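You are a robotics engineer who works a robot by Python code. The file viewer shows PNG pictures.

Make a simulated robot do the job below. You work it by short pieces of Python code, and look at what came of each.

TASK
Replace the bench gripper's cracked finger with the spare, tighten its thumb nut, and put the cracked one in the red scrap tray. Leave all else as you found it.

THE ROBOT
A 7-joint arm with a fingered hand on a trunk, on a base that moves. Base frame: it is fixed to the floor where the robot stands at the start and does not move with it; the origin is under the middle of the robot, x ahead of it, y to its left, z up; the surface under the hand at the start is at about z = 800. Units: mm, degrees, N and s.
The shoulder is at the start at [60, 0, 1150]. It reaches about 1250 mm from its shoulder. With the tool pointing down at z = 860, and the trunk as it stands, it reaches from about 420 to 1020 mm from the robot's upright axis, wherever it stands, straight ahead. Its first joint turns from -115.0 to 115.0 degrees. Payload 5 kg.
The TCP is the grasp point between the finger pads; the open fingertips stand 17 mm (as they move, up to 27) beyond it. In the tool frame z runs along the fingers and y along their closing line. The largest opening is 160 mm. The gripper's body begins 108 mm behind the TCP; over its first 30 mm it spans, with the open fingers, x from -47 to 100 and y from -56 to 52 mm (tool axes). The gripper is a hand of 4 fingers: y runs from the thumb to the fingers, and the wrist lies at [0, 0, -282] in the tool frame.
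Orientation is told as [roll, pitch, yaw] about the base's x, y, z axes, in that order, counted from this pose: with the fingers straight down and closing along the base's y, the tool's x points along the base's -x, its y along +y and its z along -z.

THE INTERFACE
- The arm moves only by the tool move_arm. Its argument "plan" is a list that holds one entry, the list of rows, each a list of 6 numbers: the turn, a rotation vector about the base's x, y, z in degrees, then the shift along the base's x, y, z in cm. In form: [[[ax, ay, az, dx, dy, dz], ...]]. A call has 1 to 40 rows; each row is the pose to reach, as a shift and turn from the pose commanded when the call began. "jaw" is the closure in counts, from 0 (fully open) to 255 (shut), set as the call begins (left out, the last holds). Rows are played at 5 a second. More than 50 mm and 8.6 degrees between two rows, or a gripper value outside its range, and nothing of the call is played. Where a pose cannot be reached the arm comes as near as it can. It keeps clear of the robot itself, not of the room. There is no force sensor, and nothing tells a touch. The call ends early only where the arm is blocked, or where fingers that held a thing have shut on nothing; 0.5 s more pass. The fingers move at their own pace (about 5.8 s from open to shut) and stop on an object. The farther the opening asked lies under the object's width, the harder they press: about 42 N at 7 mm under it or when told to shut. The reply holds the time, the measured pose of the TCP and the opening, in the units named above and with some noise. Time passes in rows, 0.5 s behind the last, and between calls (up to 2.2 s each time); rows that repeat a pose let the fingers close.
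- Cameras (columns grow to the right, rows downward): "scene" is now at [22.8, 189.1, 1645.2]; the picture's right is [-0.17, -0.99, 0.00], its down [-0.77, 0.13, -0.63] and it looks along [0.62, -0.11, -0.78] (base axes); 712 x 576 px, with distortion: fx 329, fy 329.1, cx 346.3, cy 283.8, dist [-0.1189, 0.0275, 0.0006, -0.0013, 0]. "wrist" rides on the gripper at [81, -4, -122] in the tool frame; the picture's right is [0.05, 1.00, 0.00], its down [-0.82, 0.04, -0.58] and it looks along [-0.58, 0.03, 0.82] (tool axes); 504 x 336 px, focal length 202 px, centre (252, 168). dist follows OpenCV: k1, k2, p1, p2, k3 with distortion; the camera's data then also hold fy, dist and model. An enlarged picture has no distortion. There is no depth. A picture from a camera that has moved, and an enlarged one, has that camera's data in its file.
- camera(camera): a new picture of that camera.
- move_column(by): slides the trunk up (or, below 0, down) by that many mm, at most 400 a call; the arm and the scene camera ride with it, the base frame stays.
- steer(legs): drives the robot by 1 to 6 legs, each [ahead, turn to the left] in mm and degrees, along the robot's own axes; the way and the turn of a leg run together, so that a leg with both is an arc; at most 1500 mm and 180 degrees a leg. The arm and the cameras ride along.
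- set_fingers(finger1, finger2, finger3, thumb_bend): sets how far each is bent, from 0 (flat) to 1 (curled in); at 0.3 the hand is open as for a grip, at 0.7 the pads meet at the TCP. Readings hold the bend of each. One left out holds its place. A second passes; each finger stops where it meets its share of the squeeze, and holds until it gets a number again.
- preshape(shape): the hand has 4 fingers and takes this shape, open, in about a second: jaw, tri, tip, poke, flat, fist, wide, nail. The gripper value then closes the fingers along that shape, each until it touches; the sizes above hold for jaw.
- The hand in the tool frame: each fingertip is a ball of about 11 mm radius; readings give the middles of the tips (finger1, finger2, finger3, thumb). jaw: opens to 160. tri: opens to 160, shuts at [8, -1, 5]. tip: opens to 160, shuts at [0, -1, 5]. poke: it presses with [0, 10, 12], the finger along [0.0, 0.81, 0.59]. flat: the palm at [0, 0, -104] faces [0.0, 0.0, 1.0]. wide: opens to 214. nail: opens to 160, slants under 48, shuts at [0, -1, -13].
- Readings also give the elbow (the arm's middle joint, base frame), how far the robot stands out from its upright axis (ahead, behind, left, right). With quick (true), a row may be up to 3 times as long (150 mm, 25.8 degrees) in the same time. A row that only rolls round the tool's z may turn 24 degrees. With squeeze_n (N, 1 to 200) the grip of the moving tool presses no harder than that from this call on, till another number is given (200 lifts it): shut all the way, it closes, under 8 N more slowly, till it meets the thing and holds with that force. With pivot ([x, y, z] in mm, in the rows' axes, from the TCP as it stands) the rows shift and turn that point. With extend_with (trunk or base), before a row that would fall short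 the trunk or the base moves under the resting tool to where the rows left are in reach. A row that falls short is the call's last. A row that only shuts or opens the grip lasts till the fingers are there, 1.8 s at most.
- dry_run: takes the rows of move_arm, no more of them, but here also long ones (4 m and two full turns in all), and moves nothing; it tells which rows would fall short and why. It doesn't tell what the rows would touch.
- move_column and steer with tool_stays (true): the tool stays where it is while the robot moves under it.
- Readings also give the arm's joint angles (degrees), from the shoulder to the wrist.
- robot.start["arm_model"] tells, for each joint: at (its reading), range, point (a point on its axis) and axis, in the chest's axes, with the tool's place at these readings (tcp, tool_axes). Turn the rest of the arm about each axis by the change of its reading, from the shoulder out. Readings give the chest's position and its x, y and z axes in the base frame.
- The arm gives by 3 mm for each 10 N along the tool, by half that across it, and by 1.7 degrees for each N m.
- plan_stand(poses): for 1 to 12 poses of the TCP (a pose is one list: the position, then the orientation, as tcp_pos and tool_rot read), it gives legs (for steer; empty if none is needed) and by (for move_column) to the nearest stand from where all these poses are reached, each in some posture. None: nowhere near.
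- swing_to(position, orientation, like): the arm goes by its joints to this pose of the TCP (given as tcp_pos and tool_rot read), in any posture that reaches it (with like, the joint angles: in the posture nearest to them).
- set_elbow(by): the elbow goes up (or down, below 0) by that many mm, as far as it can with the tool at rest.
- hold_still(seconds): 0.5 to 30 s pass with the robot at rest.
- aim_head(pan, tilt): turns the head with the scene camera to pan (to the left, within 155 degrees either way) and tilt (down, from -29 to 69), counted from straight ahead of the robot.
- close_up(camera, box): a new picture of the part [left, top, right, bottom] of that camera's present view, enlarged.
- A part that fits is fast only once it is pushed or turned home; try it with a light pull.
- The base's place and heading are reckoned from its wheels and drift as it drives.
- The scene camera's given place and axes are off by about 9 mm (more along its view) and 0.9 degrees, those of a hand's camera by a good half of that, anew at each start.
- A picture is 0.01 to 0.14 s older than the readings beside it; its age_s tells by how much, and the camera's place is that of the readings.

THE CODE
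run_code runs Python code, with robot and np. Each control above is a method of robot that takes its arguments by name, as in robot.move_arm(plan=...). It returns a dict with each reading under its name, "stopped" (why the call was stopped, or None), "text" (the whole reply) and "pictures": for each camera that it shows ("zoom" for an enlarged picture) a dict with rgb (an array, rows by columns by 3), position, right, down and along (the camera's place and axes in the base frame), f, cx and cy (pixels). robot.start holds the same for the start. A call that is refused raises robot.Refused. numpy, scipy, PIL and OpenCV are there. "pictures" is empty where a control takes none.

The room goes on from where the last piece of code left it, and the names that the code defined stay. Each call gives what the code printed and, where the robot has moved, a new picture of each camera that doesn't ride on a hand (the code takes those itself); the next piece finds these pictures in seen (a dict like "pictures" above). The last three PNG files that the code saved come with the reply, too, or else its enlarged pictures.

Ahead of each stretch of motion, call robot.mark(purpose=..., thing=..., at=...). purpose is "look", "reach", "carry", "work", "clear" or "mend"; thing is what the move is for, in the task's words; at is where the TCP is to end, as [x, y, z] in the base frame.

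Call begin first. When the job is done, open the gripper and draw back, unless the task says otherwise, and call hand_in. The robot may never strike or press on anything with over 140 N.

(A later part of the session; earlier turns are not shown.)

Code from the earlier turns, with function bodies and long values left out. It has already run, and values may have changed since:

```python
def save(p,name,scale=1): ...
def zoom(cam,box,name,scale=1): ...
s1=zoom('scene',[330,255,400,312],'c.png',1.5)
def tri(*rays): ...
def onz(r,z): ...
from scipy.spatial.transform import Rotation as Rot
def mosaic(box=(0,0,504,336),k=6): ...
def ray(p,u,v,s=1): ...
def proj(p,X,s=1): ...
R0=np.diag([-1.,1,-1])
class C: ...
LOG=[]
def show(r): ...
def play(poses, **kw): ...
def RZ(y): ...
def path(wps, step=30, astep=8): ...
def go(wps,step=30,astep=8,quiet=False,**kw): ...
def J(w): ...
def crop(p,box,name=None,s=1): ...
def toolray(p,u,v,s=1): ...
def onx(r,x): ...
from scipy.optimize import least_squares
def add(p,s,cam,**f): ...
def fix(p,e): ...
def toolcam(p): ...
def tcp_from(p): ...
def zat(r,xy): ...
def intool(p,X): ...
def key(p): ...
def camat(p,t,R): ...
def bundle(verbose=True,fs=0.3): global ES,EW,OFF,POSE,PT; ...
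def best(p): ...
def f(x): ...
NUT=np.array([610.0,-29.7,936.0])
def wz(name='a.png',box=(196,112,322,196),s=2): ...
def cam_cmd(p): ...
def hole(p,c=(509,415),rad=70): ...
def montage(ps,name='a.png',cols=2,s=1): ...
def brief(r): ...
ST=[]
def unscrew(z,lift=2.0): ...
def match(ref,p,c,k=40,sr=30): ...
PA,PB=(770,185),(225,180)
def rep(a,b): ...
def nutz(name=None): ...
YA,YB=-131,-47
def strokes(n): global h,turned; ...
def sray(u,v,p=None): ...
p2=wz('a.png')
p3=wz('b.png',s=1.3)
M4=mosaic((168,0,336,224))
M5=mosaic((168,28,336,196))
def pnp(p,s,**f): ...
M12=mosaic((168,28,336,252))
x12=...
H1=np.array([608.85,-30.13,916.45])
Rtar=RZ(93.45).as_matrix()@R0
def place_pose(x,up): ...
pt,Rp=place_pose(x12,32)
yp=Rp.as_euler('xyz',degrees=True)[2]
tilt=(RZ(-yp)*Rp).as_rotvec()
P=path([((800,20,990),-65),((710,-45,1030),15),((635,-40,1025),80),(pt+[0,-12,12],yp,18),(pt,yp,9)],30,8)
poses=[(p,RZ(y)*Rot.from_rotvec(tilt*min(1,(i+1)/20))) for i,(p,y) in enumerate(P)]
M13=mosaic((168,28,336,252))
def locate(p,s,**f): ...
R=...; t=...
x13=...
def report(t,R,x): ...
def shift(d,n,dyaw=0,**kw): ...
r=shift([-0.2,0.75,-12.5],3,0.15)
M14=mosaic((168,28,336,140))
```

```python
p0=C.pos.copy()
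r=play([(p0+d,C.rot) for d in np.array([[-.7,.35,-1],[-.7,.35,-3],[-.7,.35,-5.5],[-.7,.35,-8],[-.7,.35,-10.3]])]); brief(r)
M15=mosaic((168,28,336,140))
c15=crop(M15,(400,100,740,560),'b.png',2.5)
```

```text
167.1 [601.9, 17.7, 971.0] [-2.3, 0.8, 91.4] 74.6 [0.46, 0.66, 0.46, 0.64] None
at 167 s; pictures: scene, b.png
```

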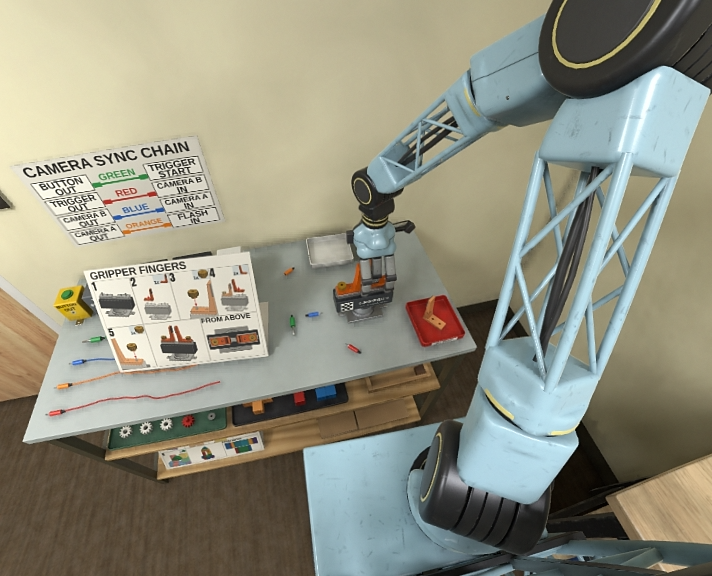

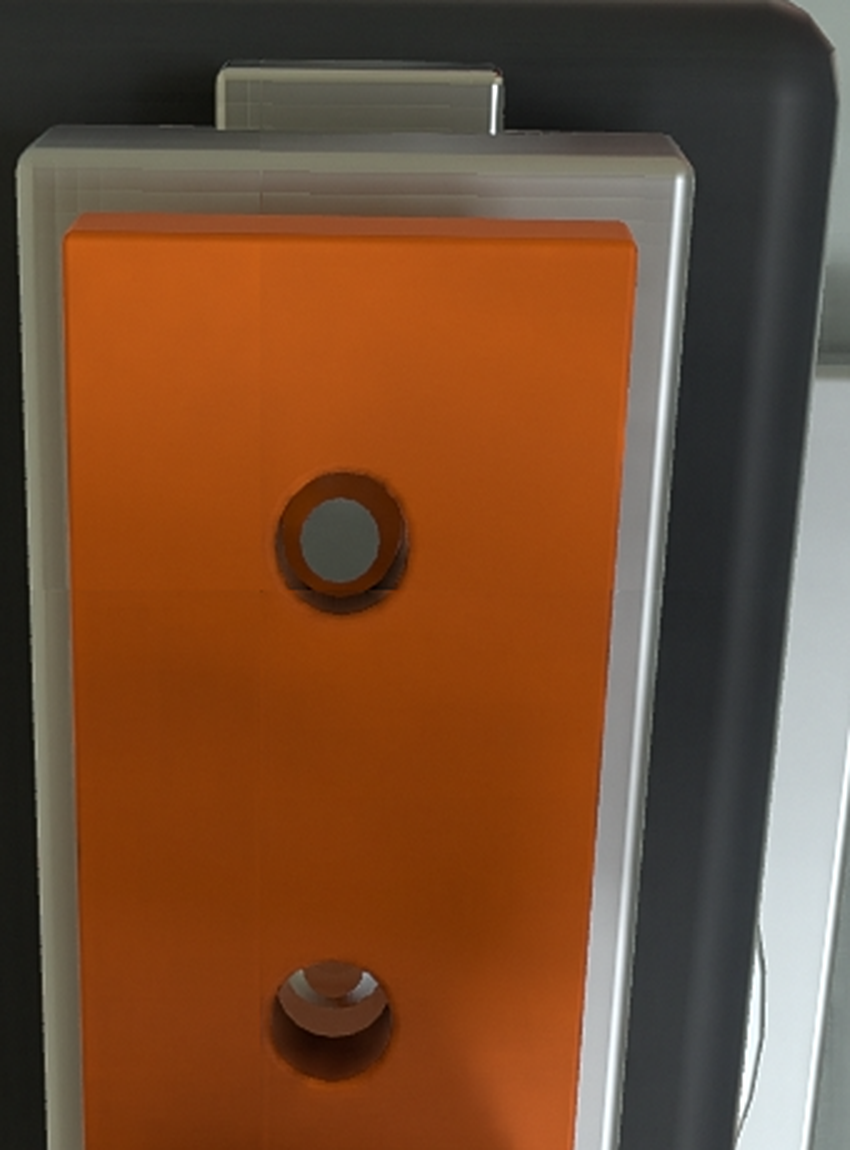

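```python
robot.mark(purpose='work',thing='spare finger',at=(C.pos+[0,0,-10.5]).tolist())
r=shift([-0.1,0,-10.5],5)
M16=mosaic((168,28,336,252)); save(M16,'a.png',1)
s16=zoom('scene',[345,255,405,305],'b.png',1.3)
```

```text
168.3 [603.6, 18.9, 961.7] [-2.3, 0.8, 91.4] 74.5 [0.46, 0.67, 0.46, 0.64] None
at 168 s; pictures: scene, a.png, b.png
```

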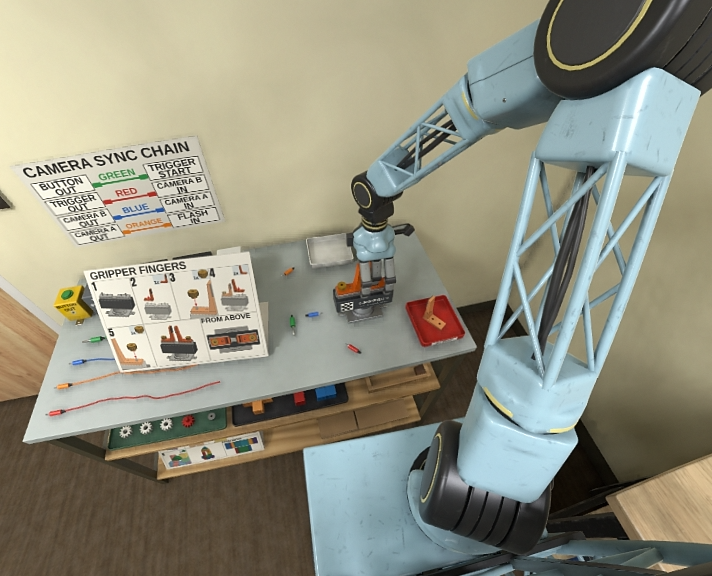

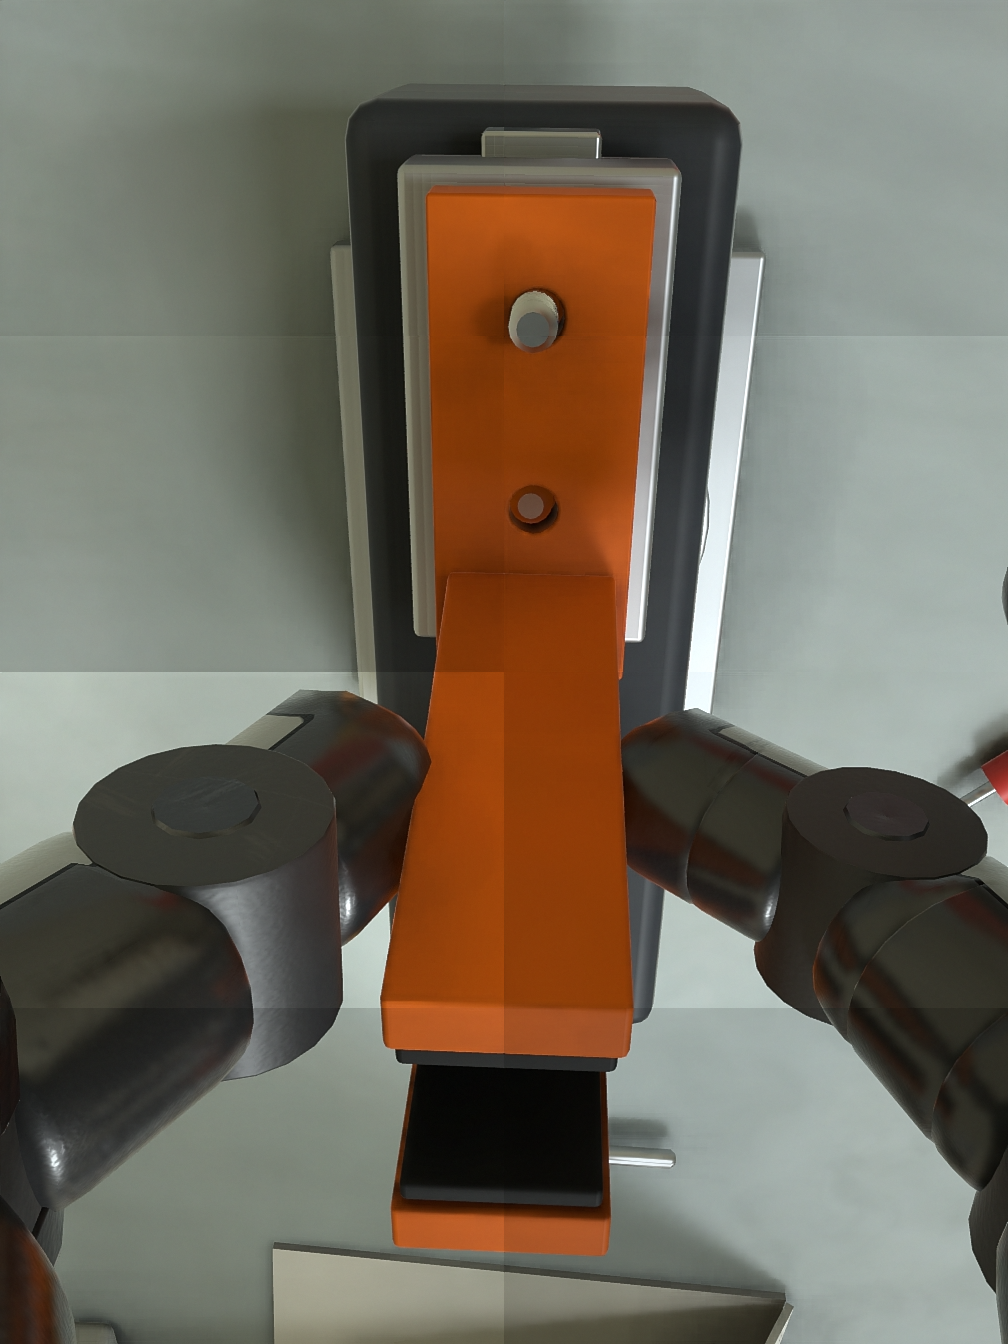

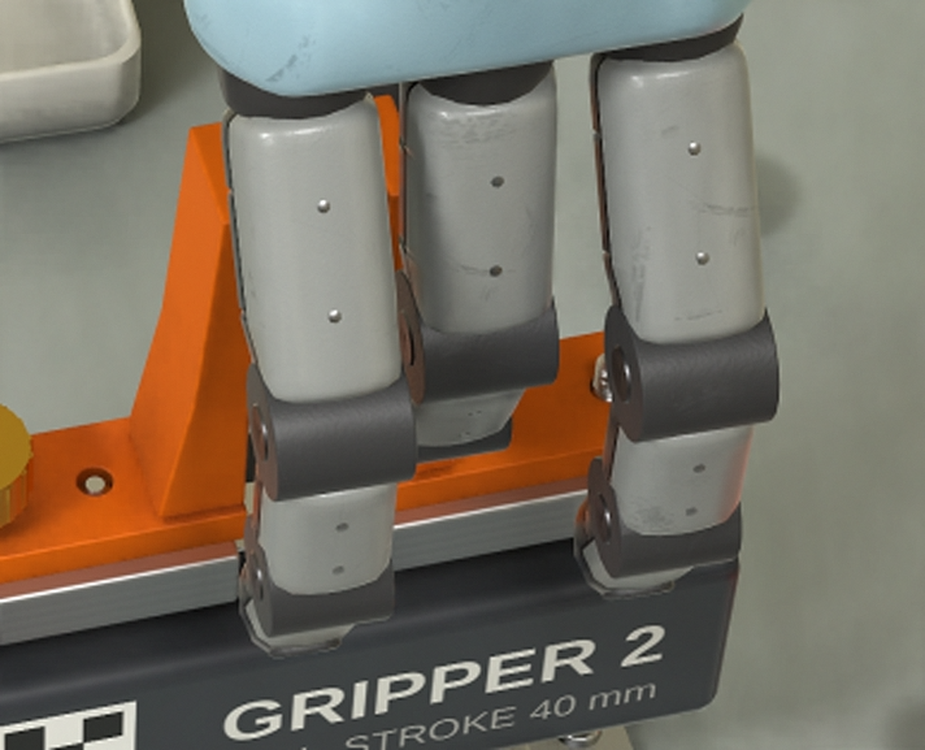

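```python
robot.mark(purpose='clear',thing='spare finger',at=[603,18,1035])
r=robot.set_fingers(finger2=0.60,thumb_bend=0.57); show(r)
assert r['fingertips'][1][1]>24 and r['fingertips'][3][1]<-33
a=wz('a.png',(168,28,420,196),2)
r=shift([0,0,72],4,jaw=J(46)); show(r); print(r['shape'])
b=wz('b.png',(168,28,420,196),2)
```

```text
{'t': 169.6, 'stopped': None, 'tcp_pos': [601.5, 17.1, 961.9], 'tool_rot': [-2.3, 0.8, 91.4], 'grip_width': 89.5, 'bend': [0.46, 0.6, 0.46, 0.56], 'fingertips': [[30.0, 59.1, 6.7], [-0.1, 31.5, 7.0], [-29.9, 58.1, 7.3], [0.1, -40.9, 5.8]], 'joint angles': [29.3, 27.1, 37.6, 122.3, -29.2, 36.9, -152.8]}
170.9 [600.9, 18.9, 1032.2] [-2.3, 0.8, 91.4] 44.2 [0.01, 0.58, 0.02, 0.59] None
{'t': 170.9, 'stopped': None, 'tcp_pos': [600.9, 18.9, 1032.2], 'tool_rot': [-2.3, 0.8, 91.4], 'grip_width': 44.2, 'bend': [0.01, 0.58, 0.02, 0.59], 'fingertips': [[30.4, 125.2, -14.6], [-0.1, 32.8, 7.3], [-30.3, 123.5, -15.6], [0.1, -36.0, 5.4]], 'joint angles': [34.5, 21.0, 43.2, 120.1, -22.0, 44.2, -159.0]}
tip
at 171 s; pictures: scene, a.png, b.png
```

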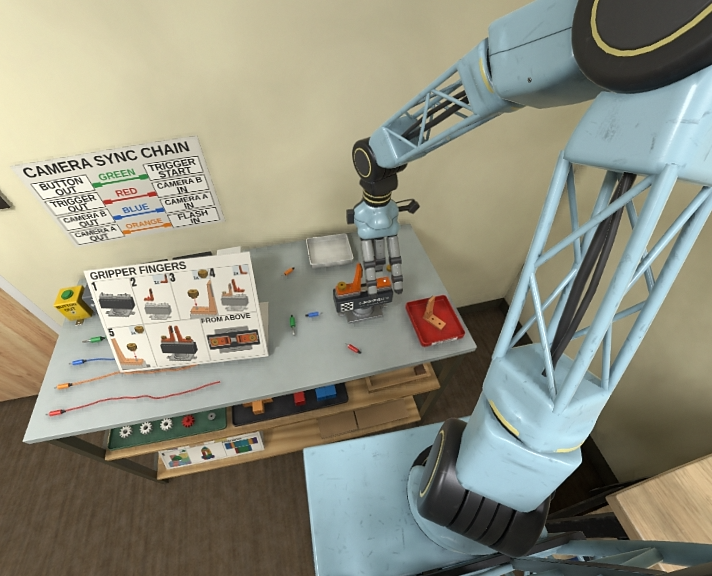

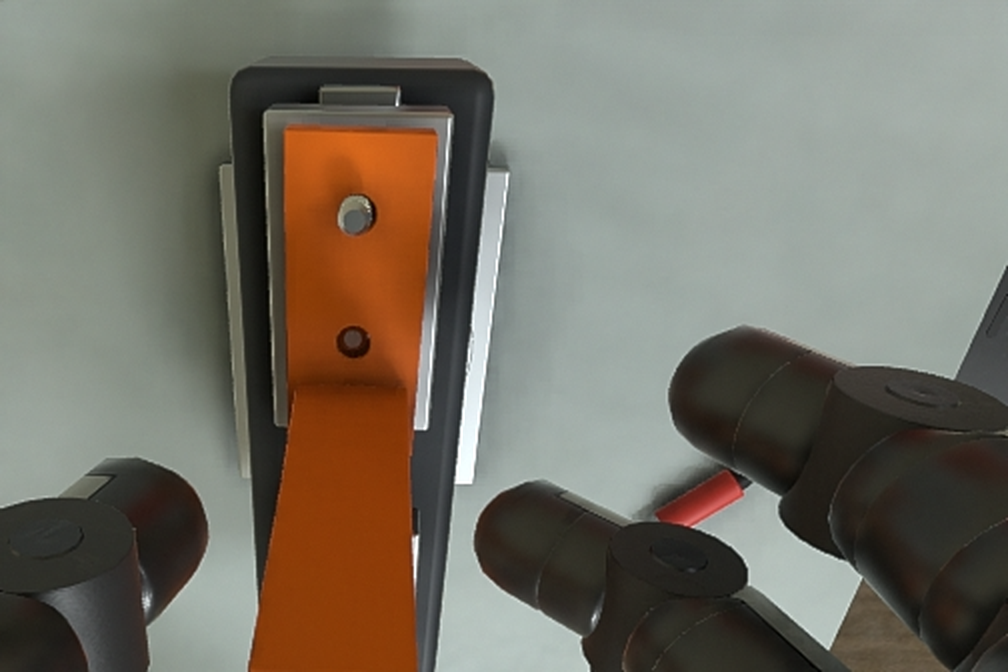

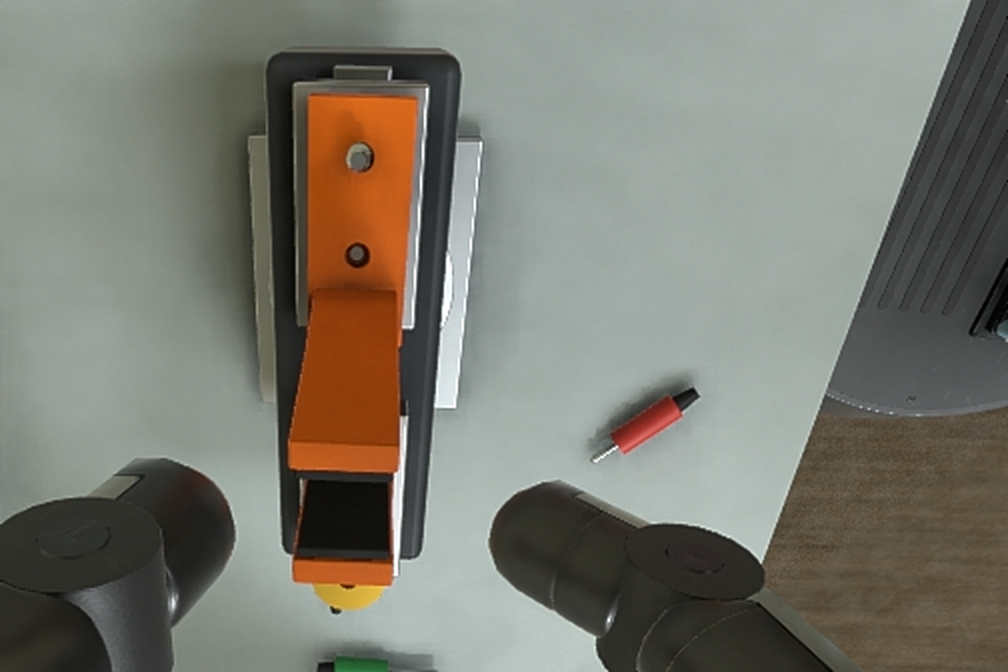

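```python
PK=np.array([745,-90,819.7])
robot.mark(purpose='reach',thing='thumb nut',at=PK.tolist())
r=go([((690,-45,1035),50,28),((738,-84,955),12,32),((745,-90,860),0,32),((745,-90,830),0,15),(PK,0,5.5)],astep=7.8,jaw=J(36))
p4=wz('a.png'); print(hole(p4),hole(p3),hole(p2))
s17=zoom('scene',[330,250,410,315],'b.png',1.4)
```

```text
{'t': 174.9, 'stopped': None, 'tcp_pos': [745.0, -90.0, 819.9], 'tool_rot': [0.1, 0.2, -0.1], 'grip_width': 36.2, 'bend': [0.01, 0.61, 0.01, 0.61], 'fingertips': [[30.4, 125.2, -14.6], [0.4, 27.6, 5.4], [-30.4, 124.8, -15.6], [0.1, -30.1, 4.6]], 'joint angles': [16.8, 48.0, 12.8, 98.3, -16.4, 35.7, -84.6]}
[481.38 420.16] [506.73 426.42] [506.32 429.69]
at 175 s; pictures: scene, a.png, b.png
```

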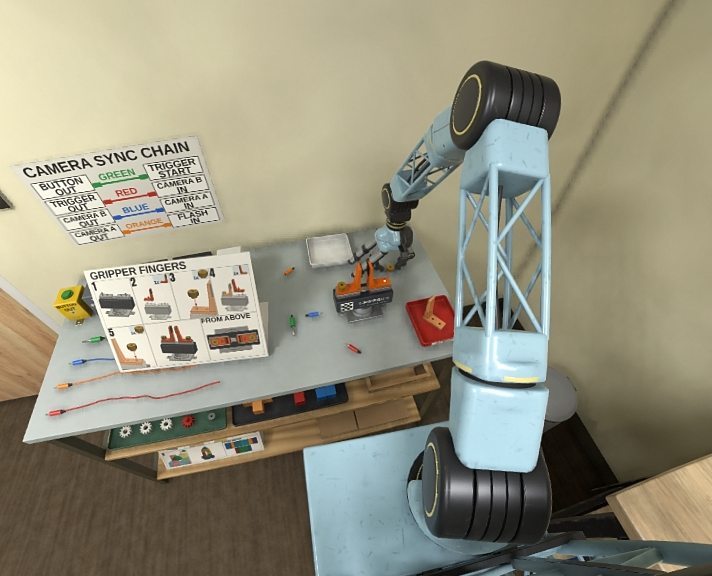

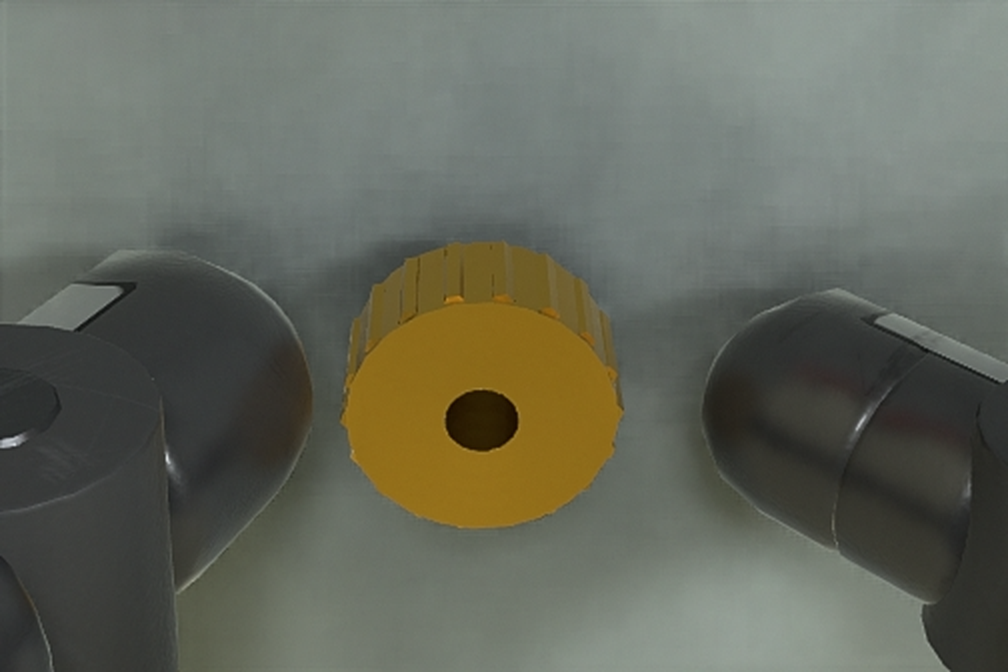

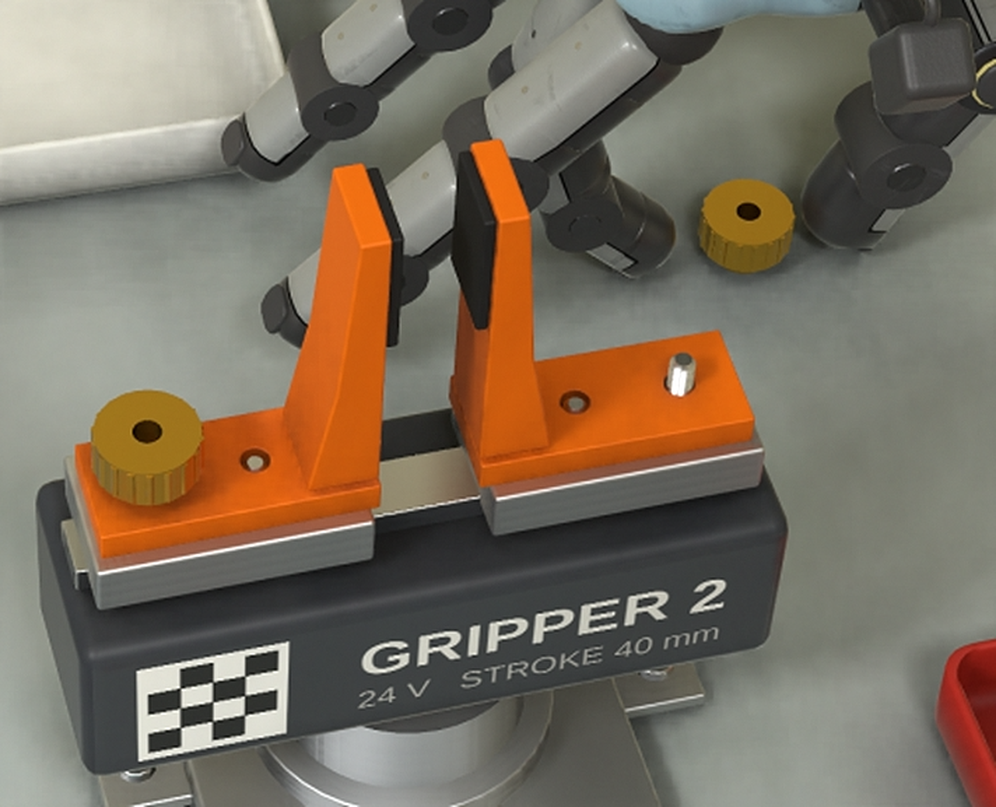

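```python
PK2=PK+[0,-2.3,-0.6]
r=go([(PK2,0)],quiet=True); print(hole(wz(None)))
r=go([(PK2,0)],jaw=J(14),squeeze_n=20); p5=wz(None); print(hole(p5))
assert 18<r['grip_width']<26
robot.mark(purpose='carry',thing='thumb nut',at=[610,-30,940])
r=go([(PK2+[0,0,16],0,8),((742,-90,890),0,28),((715,-85,955),-22,28),((650,-62,975),-47,25),((NUT[0],NUT[1],962),-47,18),((NUT[0],NUT[1],948.5),-47,7)])
p6=wz('a.png'); print(hole(p6))
s18=zoom('scene',[365,260,405,295],'b.png',1.3); nutz()
print(match(ST[-1][2],p6,PB,60),match(ST[-2][2],p6,PB,60))
```

```text
[505.9  428.02]
{'t': 176.7, 'stopped': None, 'tcp_pos': [745.2, -92.3, 819.1], 'tool_rot': [0.1, 0.2, -0.1], 'grip_width': 22.3, 'bend': [0.14, 0.66, 0.14, 0.65], 'fingertips': [[30.5, 110.2, -4.4], [0.0, 18.6, 5.3], [-30.2, 109.8, -3.8], [-1.0, -21.9, 3.3]], 'joint angles': [17.0, 48.1, 12.8, 98.3, -16.5, 35.6, -84.7]}
[507.75 434.15]
{'t': 180.3, 'stopped': None, 'tcp_pos': [610.3, -30.1, 947.8], 'tool_rot': [-0.1, 0.2, -46.9], 'grip_width': 22.4, 'bend': [0.26, 0.66, 0.23, 0.65], 'fingertips': [[29.4, 94.8, 4.3], [0.0, 18.6, 5.3], [-29.7, 98.9, 3.0], [-1.0, -21.9, 3.3]], 'joint angles': [7.9, 25.4, 5.6, 119.7, -3.9, 35.4, -42.7]}
[507.75 434.11]
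ref shift [-1.    2.25] 0.99 hole [371.77 237.93] nut [-0.27 -0.72 12.81]
(array([  0. , -21.5]), 1.0) (array([  8. , -26.5]), 0.99)
at 180 s; pictures: scene, a.png, b.png
```

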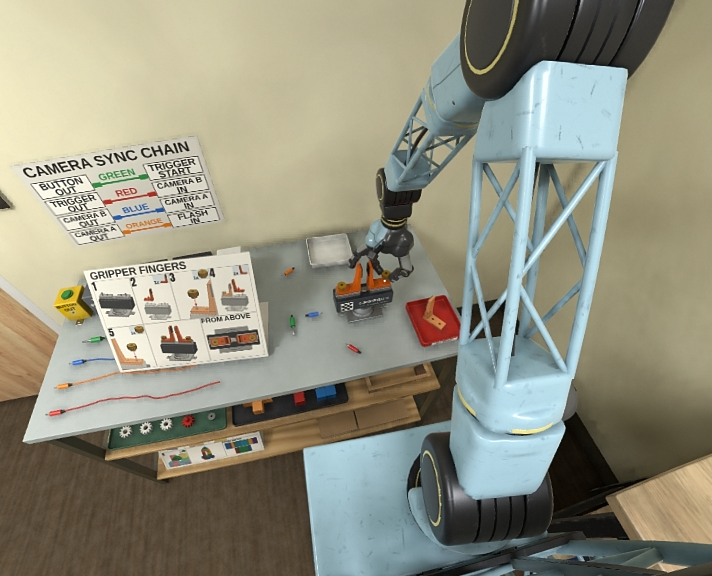

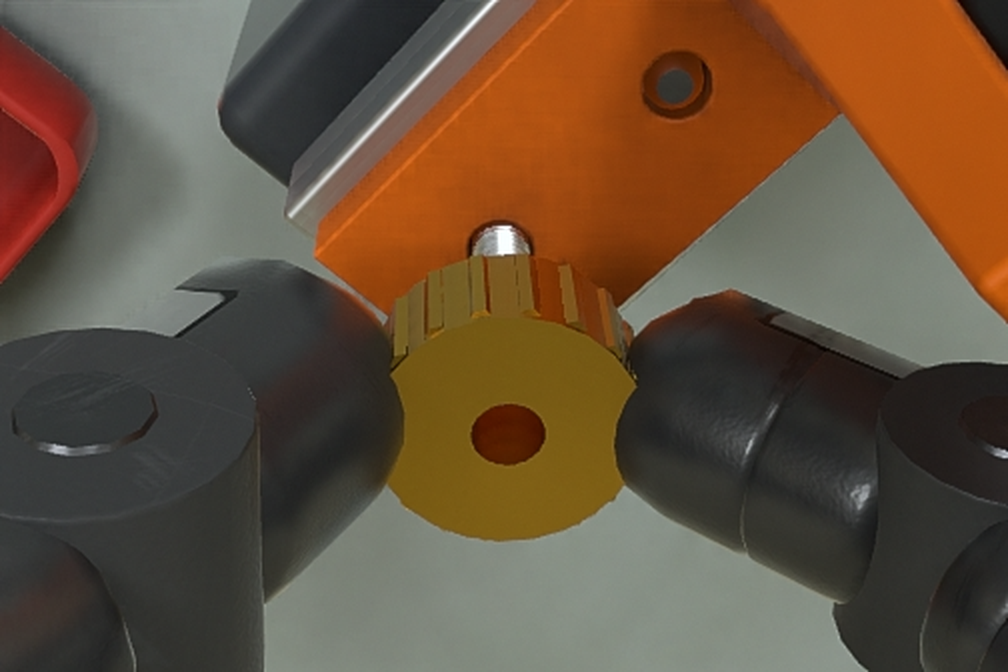

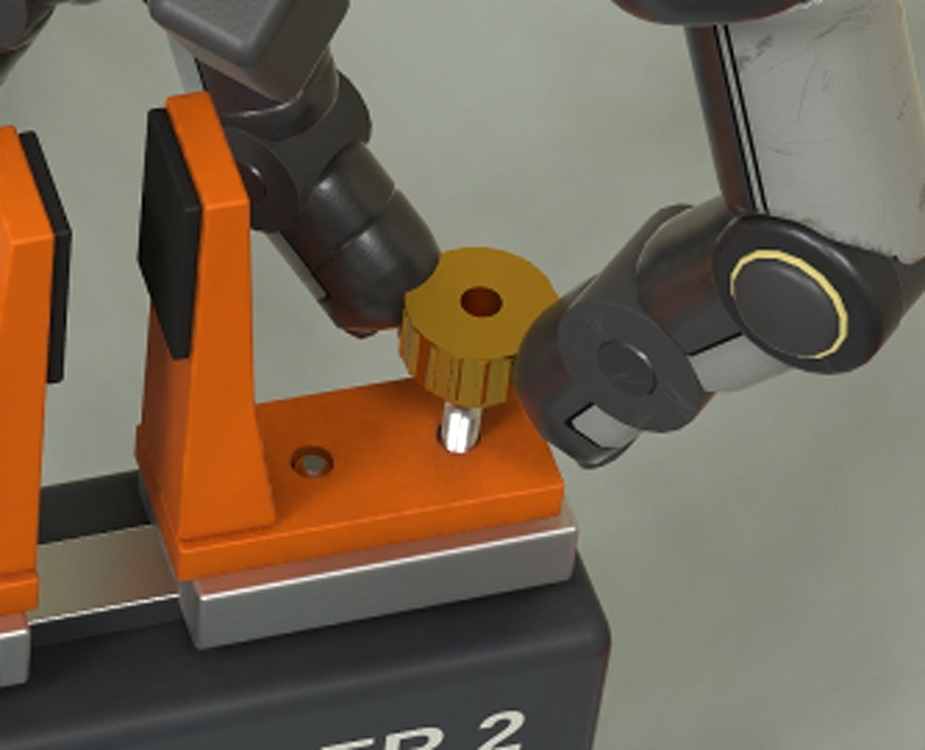

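```python
t,R=locate(p6,2,pinR=(673.5,86.5),slR=(289,214))
qw=fix(camat(p6,t,R),EW); qs=fix(s18,ES)
ds=np.mean([np.array(u)-proj(qs,PT[k],1.3) for k,u in {'pinR':(313,465),'slR':(574,527)}.items()],0); print(ds,[np.array(u)-proj(qs,PT[k],1.3) for k,u in {'pinR':(313,465),'slR':(574,527)}.items()])
X,e=tri(ray(qw,507.75,434.1,2),ray(qs,*(np.array([481.5,301.5])-ds),1.3)); print(X-PT['nutR'],e)
print('stud in wrist',proj(qw,[PT['studR']-[0,0,z] for z in (10,6,0)],2))
print('stud in scene',proj(qs,[PT['studR']-[0,0,z] for z in (10,6,0)],1.3)+ds)
```

```text
tcp [608.69 -29.65 949.64] minus cmd [-1.31  0.05  1.14] [ -0.15   0.32 -46.91] res [ 0.13 -0.44 -0.16  0.57]
[-0.13  2.06] [array([1.16, 4.06]), array([-1.43,  0.06])]
[ 1.45 -1.35 13.85] [0.01, 0.01]
stud in wrist [[502.2  248.61]
 [502.94 266.55]
 [504.11 294.81]]
stud in scene [[456.69 437.57]
 [458.91 421.9 ]
 [462.27 398.21]]
at 180 s; pictures: none, as the robot has not moved
```

```python
NP=np.array([NUT[0]-0.95,NUT[1]+1.15,0])
r=go([(NP+[0,0,947.3],-47),(NP+[0,0,939.2],-47,2.1)])
p7=wz('a.png'); print(hole(p7)); h=nutz('b.png')
```

```text
{'t': 181.6, 'stopped': None, 'tcp_pos': [610.1, -28.7, 937.5], 'tool_rot': [-0.1, 0.2, -46.9], 'grip_width': 22.3, 'bend': [0.26, 0.66, 0.23, 0.65], 'fingertips': [[29.4, 94.8, 4.3], [0.0, 18.6, 5.3], [-29.7, 98.9, 3.0], [-1.0, -21.9, 3.3]], 'joint angles': [7.7, 26.2, 5.5, 120.0, -4.1, 34.2, -42.5]}
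[506.15 434.17]
ref shift [-1.    2.25] 0.99 hole [363.89 262.38] nut [0.04 0.12 4.84]
at 182 s; pictures: scene, a.png, b.png
```

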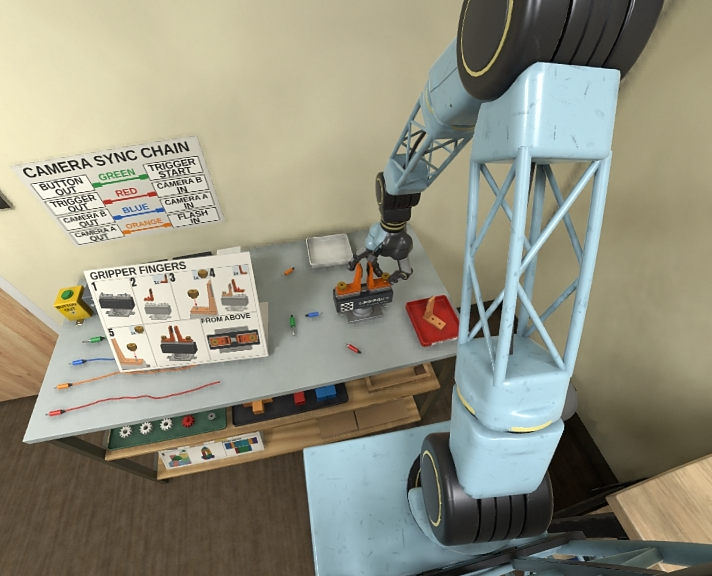

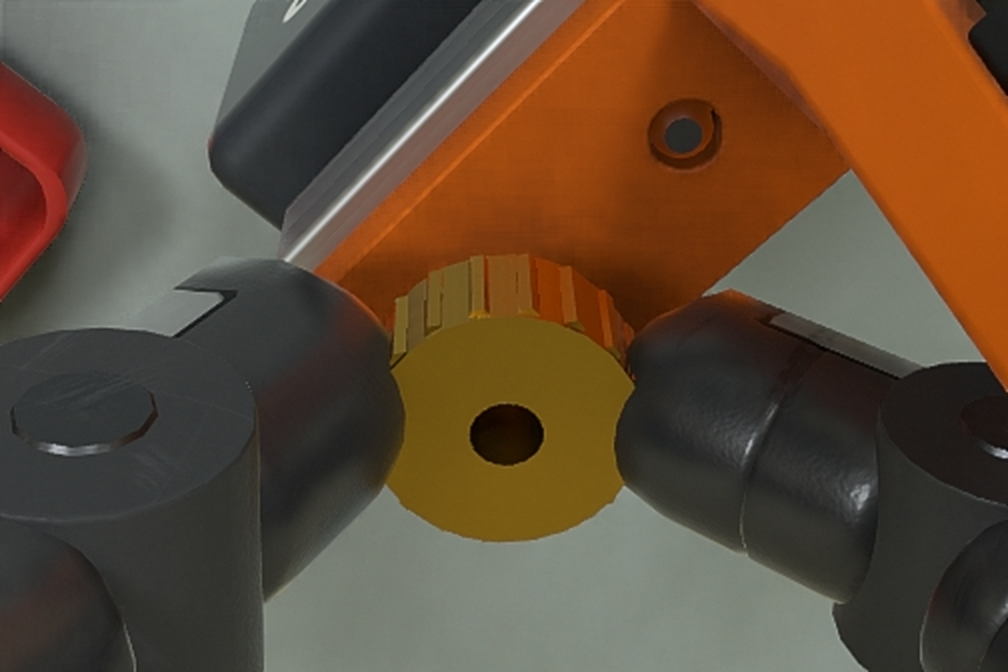

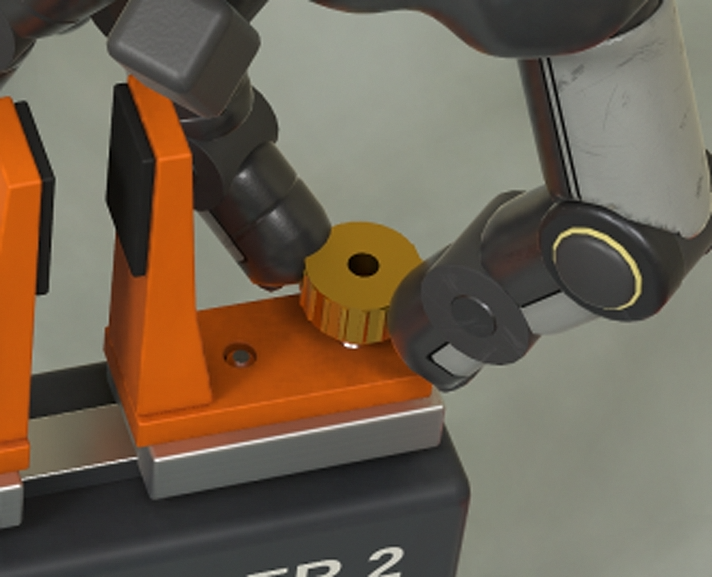

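```python
robot.mark(purpose='work',thing='thumb nut',at=[610,-30,936])
XB=np.array([609.5,-29.0,0]); XA=np.array([609.9,-29.4,0])
r=go([(XA+[0,0,938.7],YA)],astep=10.5,quiet=True); brief(r); a=wz(None); print(hole(a))
TS=[]; H2=[(0,h)]; turned=84
def back():
    global h
    r=go([(C.pos,C.yaw),(XB+[0,0,934.9+max(h-0.23,0)],YB)],astep=17,jaw=J(33),quiet=True); brief(r)
    b=wz(None); h=nutz('b.png'); H2.append((turned,round(float(h),2))); return b
def screw(sq=20,astep=12.1,press=1.2):
    global turned
    z=C.pos[2]
    r=go([(C.pos,YB),(XA+[0,0,z-press],YA)],astep=astep,jaw=J(14),squeeze_n=sq,quiet=True); brief(r); turned+=YB-YA
    return wz(None)
b=back(); print(hole(b)); montage([a,b],s=1.3)
```

```text
183.6 [610.5, -29.0, 937.3] [-0.1, 0.3, -131.2] 22.3 [0.26, 0.66, 0.23, 0.65] None
[506.87 434.22]
186.1 [609.4, -28.9, 939.4] [0.0, 0.0, -46.6] 33.5 [0.03, 0.62, 0.01, 0.62] None
ref shift [-2.   1.5] 0.98 hole [364.48 262.71] nut [-0.   -0.    4.76]
[504.06 427.61]
at 186 s; pictures: scene, b.png, a.png
```

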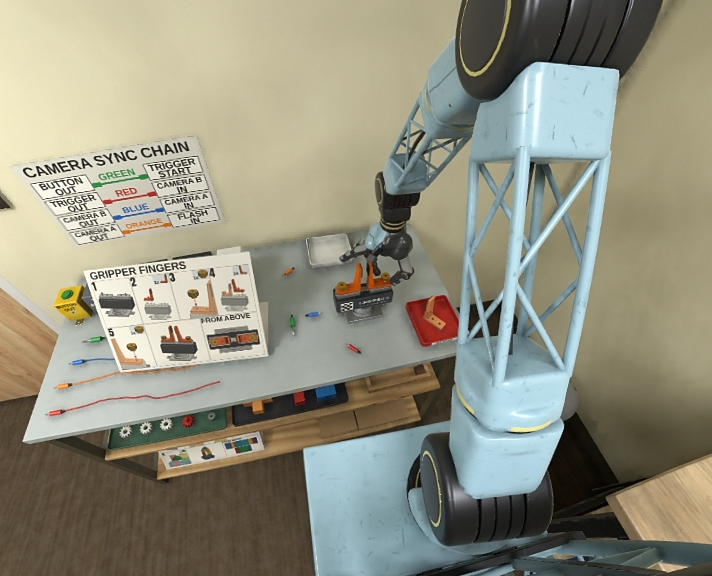

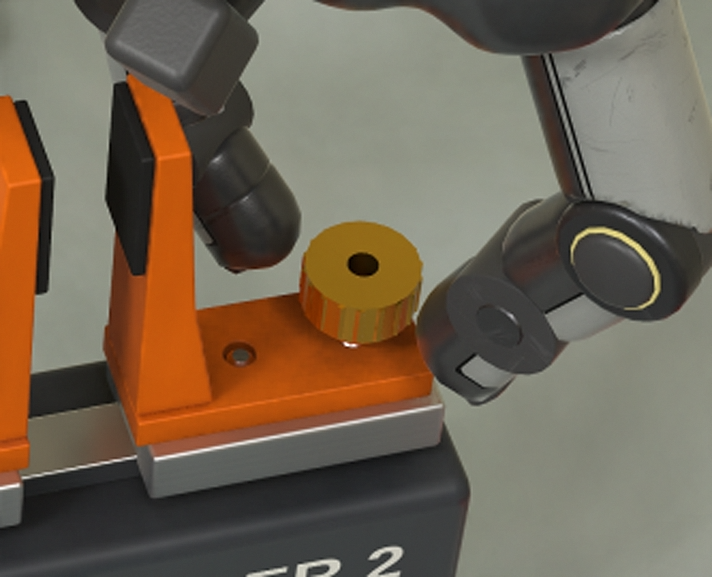

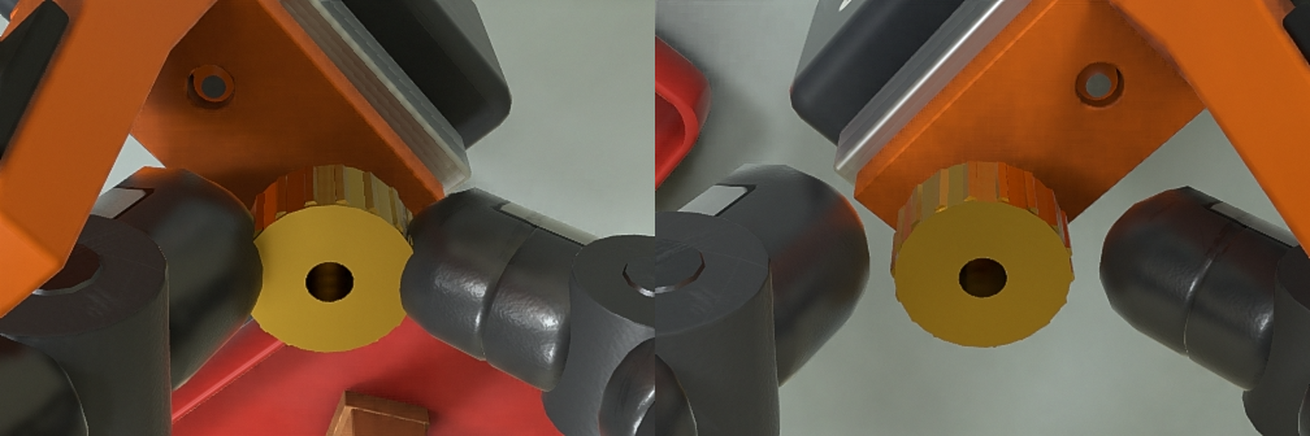

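```python
def run(n,hmin=0.55):
    global b
    for i in range(n):
        b0=b; a=screw(); b=back(); TS.append((b0,a))
        if h<hmin or LOG[-1][2]['stopped'] or LOG[-2][2]['stopped']: break
        if len(H2)>5 and H2[-4][1]-h<0.3: print('no progress'); break
    montage([x for p in TS[-2:] for x in p],s=1.1); print(H2)
run(3)
```

```text
188.7 [609.7, -29.4, 938.4] [-0.1, 0.1, -131.4] 22.2 [0.16, 0.66, 0.26, 0.65] None
191.2 [609.3, -28.8, 938.0] [-0.2, 0.0, -46.8] 33.0 [0.01, 0.62, 0.02, 0.62] None
ref shift [-3.25  4.  ] 0.99 hole [364.58 263.47] nut [-0.02 -0.04  4.53]
193.9 [610.1, -28.3, 938.1] [0.0, -0.1, -131.5] 19.6 [0.26, 0.66, 0.26, 0.65] None
196.3 [608.9, -29.8, 939.7] [0.0, 0.0, -46.7] 32.6 [0.03, 0.61, 0.01, 0.62] None
ref shift [-1.5  1.5] 0.98 hole [364.6  264.17] nut [-0.02 -0.07  4.31]
199.2 [611.2, -30.2, 938.2] [-0.1, 0.2, -131.1] 20.9 [0.18, 0.66, 0.26, 0.64] None
201.9 [609.1, -29.5, 938.7] [0.2, 0.1, -47.0] 34.4 [0.02, 0.62, 0.01, 0.61] None
ref shift [-1.5  1. ] 0.98 hole [363.77 265.13] nut [0.03 0.07 3.97]
[(0, np.float64(4.841332629153044)), (84, 4.76), (168, 4.53), (252, 4.31), (336, 3.97)]
at 202 s; pictures: scene, b.png, a.png
```

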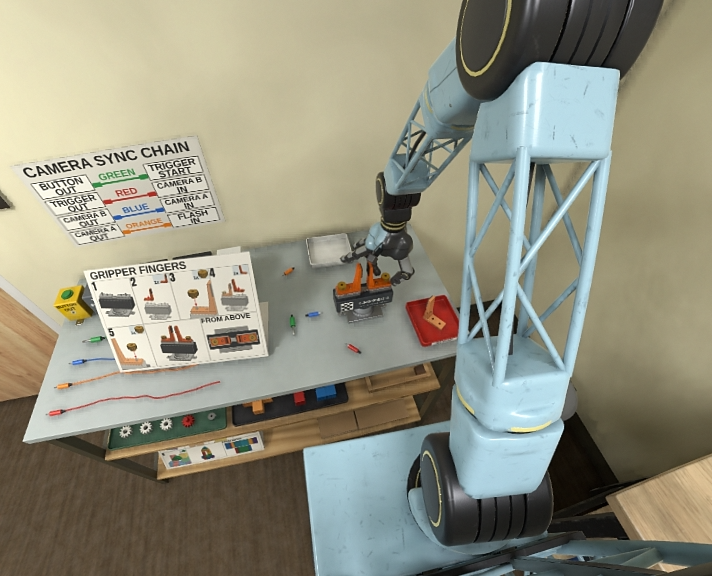

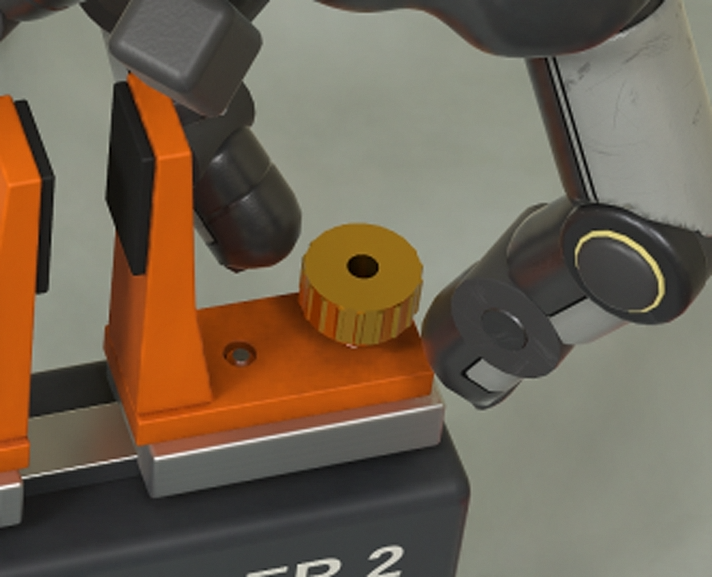

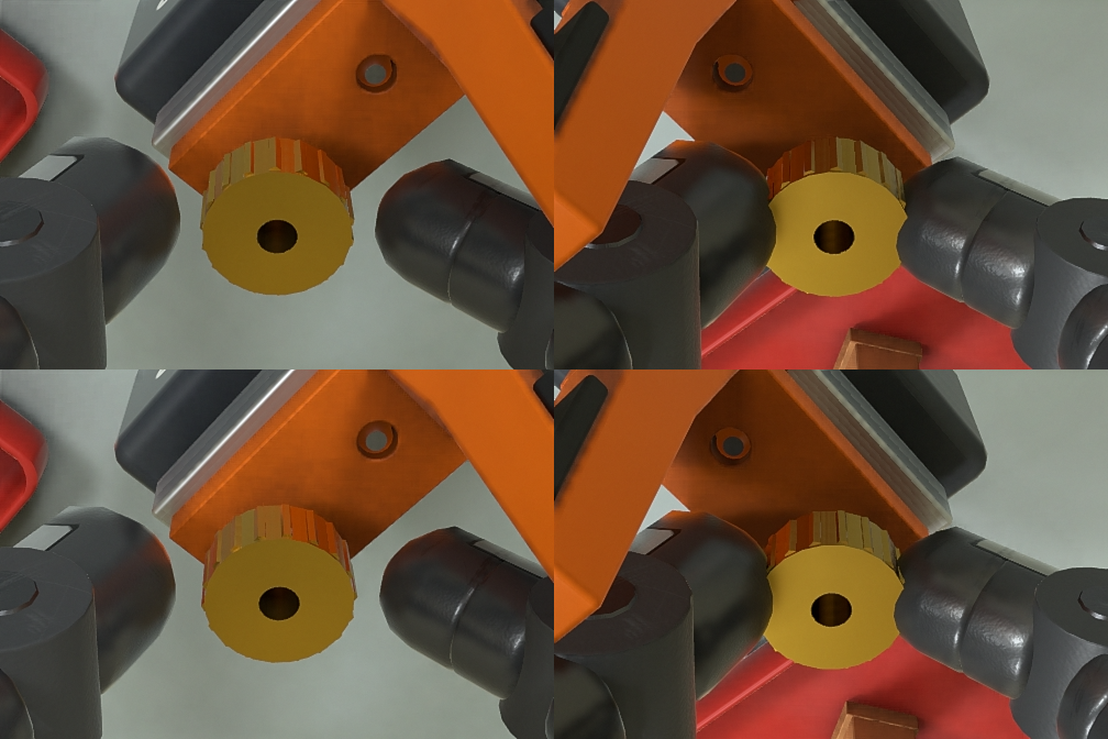

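```python
screw.__defaults__=(20,12.1,0.3)
def back():
    global h
    r=go([(C.pos,C.yaw),(XB+[0,0,max(935.6,934.9+h-0.23)],YB)],astep=17,jaw=J(33),quiet=True); brief(r)
    b=wz(None); h=nutz('b.png'); H2.append((turned,round(float(h),2))); return b
run(16,hmin=0.3)
```

```text
204.7 [609.3, -29.9, 938.7] [-0.3, 0.0, -131.3] 21.3 [0.15, 0.66, 0.23, 0.65] None
207.2 [609.5, -29.6, 938.6] [-0.3, -0.3, -46.8] 33.8 [0.03, 0.62, 0.02, 0.61] None
ref shift [-2.25  2.  ] 0.99 hole [364.36 265.51] nut [-0.02 -0.06  3.88]
210.7 [609.4, -30.0, 938.5] [0.1, 0.1, -130.6] 20.2 [0.18, 0.66, 0.23, 0.65] None
214.0 [609.4, -29.5, 938.8] [0.1, 0.0, -46.7] 34.7 [0.02, 0.62, 0.03, 0.61] None
ref shift [-1.5  2. ] 0.99 hole [364.17 266.34] nut [-0.02 -0.04  3.61]
216.7 [610.7, -29.4, 937.5] [-0.1, 0.0, -131.3] 19.8 [0.26, 0.66, 0.26, 0.65] None
219.2 [608.9, -28.1, 937.9] [0.1, -0.1, -46.7] 33.9 [0.02, 0.62, 0.02, 0.61] None
ref shift [-1.  2.] 0.99 hole [363.73 267.42] nut [0.   0.01 3.25]
222.1 [609.6, -29.0, 936.9] [-0.1, 0.2, -131.2] 19.6 [0.24, 0.66, 0.27, 0.65] None
224.8 [609.5, -28.7, 937.2] [0.0, -0.2, -46.7] 34.0 [0.02, 0.62, 0.02, 0.61] None
ref shift [-1.5   2.25] 0.99 hole [363.36 268.25] nut [0.02 0.06 2.97]
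228.0 [609.8, -29.3, 936.4] [-0.1, 0.1, -130.8] 21.4 [0.27, 0.66, 0.28, 0.65] None
230.5 [608.9, -29.5, 937.7] [-0.3, 0.0, -46.8] 34.6 [0.01, 0.62, 0.02, 0.61] None
ref shift [-0.5   0.25] 0.99 hole [362.98 268.91] nut [0.04 0.12 2.75]
233.0 [608.8, -30.1, 938.0] [-0.2, 0.0, -131.4] 22.3 [0.24, 0.66, 0.23, 0.65] None
236.0 [608.8, -30.2, 937.6] [0.0, -0.1, -46.8] 33.4 [0.01, 0.62, 0.01, 0.62] None
ref shift [-0.75  0.  ] 0.99 hole [363.21 269.59] nut [0.02 0.05 2.54]
238.7 [610.1, -29.6, 936.5] [-0.2, 0.1, -131.2] 21.1 [0.26, 0.66, 0.27, 0.65] None
241.2 [609.9, -29.5, 936.7] [0.1, -0.1, -46.8] 33.1 [0.01, 0.61, 0.02, 0.62] None
ref shift [-2.  4.] 0.99 hole [363.36 270.41] nut [0.   0.   2.29]
244.1 [609.1, -29.4, 936.6] [0.1, 0.2, -131.2] 18.8 [0.23, 0.66, 0.23, 0.65] None
246.6 [608.4, -30.4, 937.1] [0.1, 0.1, -46.7] 34.2 [0.01, 0.61, 0.03, 0.61] None
ref shift [-1.25  2.  ] 0.99 hole [363.21 271.09] nut [0.   0.01 2.07]
249.5 [609.5, -29.0, 935.7] [0.0, 0.3, -131.1] 20.2 [0.26, 0.66, 0.28, 0.65] None
252.0 [609.3, -28.5, 936.0] [0.0, -0.3, -46.9] 32.5 [0.01, 0.62, 0.05, 0.62] None
ref shift [-2.    2.25] 0.99 hole [362.79 271.93] nut [0.03 0.07 1.79]
255.2 [609.4, -29.2, 935.3] [0.0, 0.2, -130.7] 19.4 [0.27, 0.66, 0.27, 0.65] None
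257.7 [609.7, -28.4, 936.6] [0.0, 0.1, -46.7] 33.5 [0.01, 0.62, 0.01, 0.62] None
ref shift [-2.25  2.  ] 0.99 hole [363.19 272.47] nut [-0.01 -0.02  1.63]
260.5 [609.5, -30.0, 935.8] [0.0, 0.2, -131.3] 20.4 [0.27, 0.66, 0.26, 0.65] None
263.2 [609.7, -30.3, 936.3] [0.1, 0.1, -46.8] 34.9 [0.02, 0.62, 0.02, 0.61] None
ref shift [-2.25  4.  ] 0.99 hole [363.14 272.95] nut [-0.01 -0.03  1.48]
266.1 [610.8, -30.3, 935.7] [0.0, 0.1, -131.0] 22.2 [0.26, 0.66, 0.19, 0.65] None
269.5 [609.2, -29.7, 934.8] [-0.2, -0.2, -47.0] 32.8 [0.01, 0.62, 0.04, 0.62] None
ref shift [-1.75  3.  ] 0.98 hole [362.31 274.07] nut [0.04 0.1  1.09]
272.5 [611.0, -29.5, 933.8] [0.0, 0.1, -130.9] 19.5 [0.28, 0.66, 0.27, 0.65] None
275.0 [610.0, -28.9, 936.4] [0.0, -0.2, -46.7] 34.3 [0.01, 0.62, 0.03, 0.61] None
ref shift [-1.25  2.75] 0.98 hole [362.13 274.76] nut [0.04 0.12 0.86]
277.6 [611.3, -28.7, 935.2] [-0.1, 0.1, -131.3] 20.8 [0.27, 0.66, 0.27, 0.65] None
280.1 [609.6, -28.2, 935.2] [-0.2, -0.2, -46.7] 34.8 [0.03, 0.62, 0.02, 0.61] None
ref shift [-1.75  3.25] 0.98 hole [362.46 275.33] nut [0.02 0.04 0.7 ]
282.8 [610.3, -28.5, 934.8] [0.1, 0.1, -131.3] 21.9 [0.16, 0.66, 0.26, 0.64] None
285.3 [609.2, -28.5, 936.3] [0.1, 0.1, -46.8] 32.5 [0.04, 0.62, 0.02, 0.62] None
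ref shift [-1.25  1.75] 0.99 hole [362.74 276.11] nut [-0.01 -0.04  0.46]
288.2 [610.2, -28.8, 934.9] [0.0, 0.3, -131.1] 18.9 [0.15, 0.66, 0.23, 0.65] None
290.9 [609.0, -29.8, 934.6] [0.2, 0.0, -46.8] 34.2 [0.01, 0.62, 0.02, 0.61] None
ref shift [-1.5  2. ] 0.99 hole [362.14 276.71] nut [0.02 0.06 0.25]
[(0, np.float64(4.841332629153044)), (84, 4.76), (168, 4.53), (252, 4.31), (336, 3.97), (420, 3.88), (504, 3.61), (588, 3.25), (672, 2.97), (756, 2.75), (840, 2.54), (924, 2.29), (1008, 2.07), (1092, 1.79), (1176, 1.63), (1260, 1.48), (1344, 1.09), (1428, 0.86), (1512, 0.7), (1596, 0.46), (1680, 0.25)]
at 291 s; pictures: scene, b.png, a.png
```

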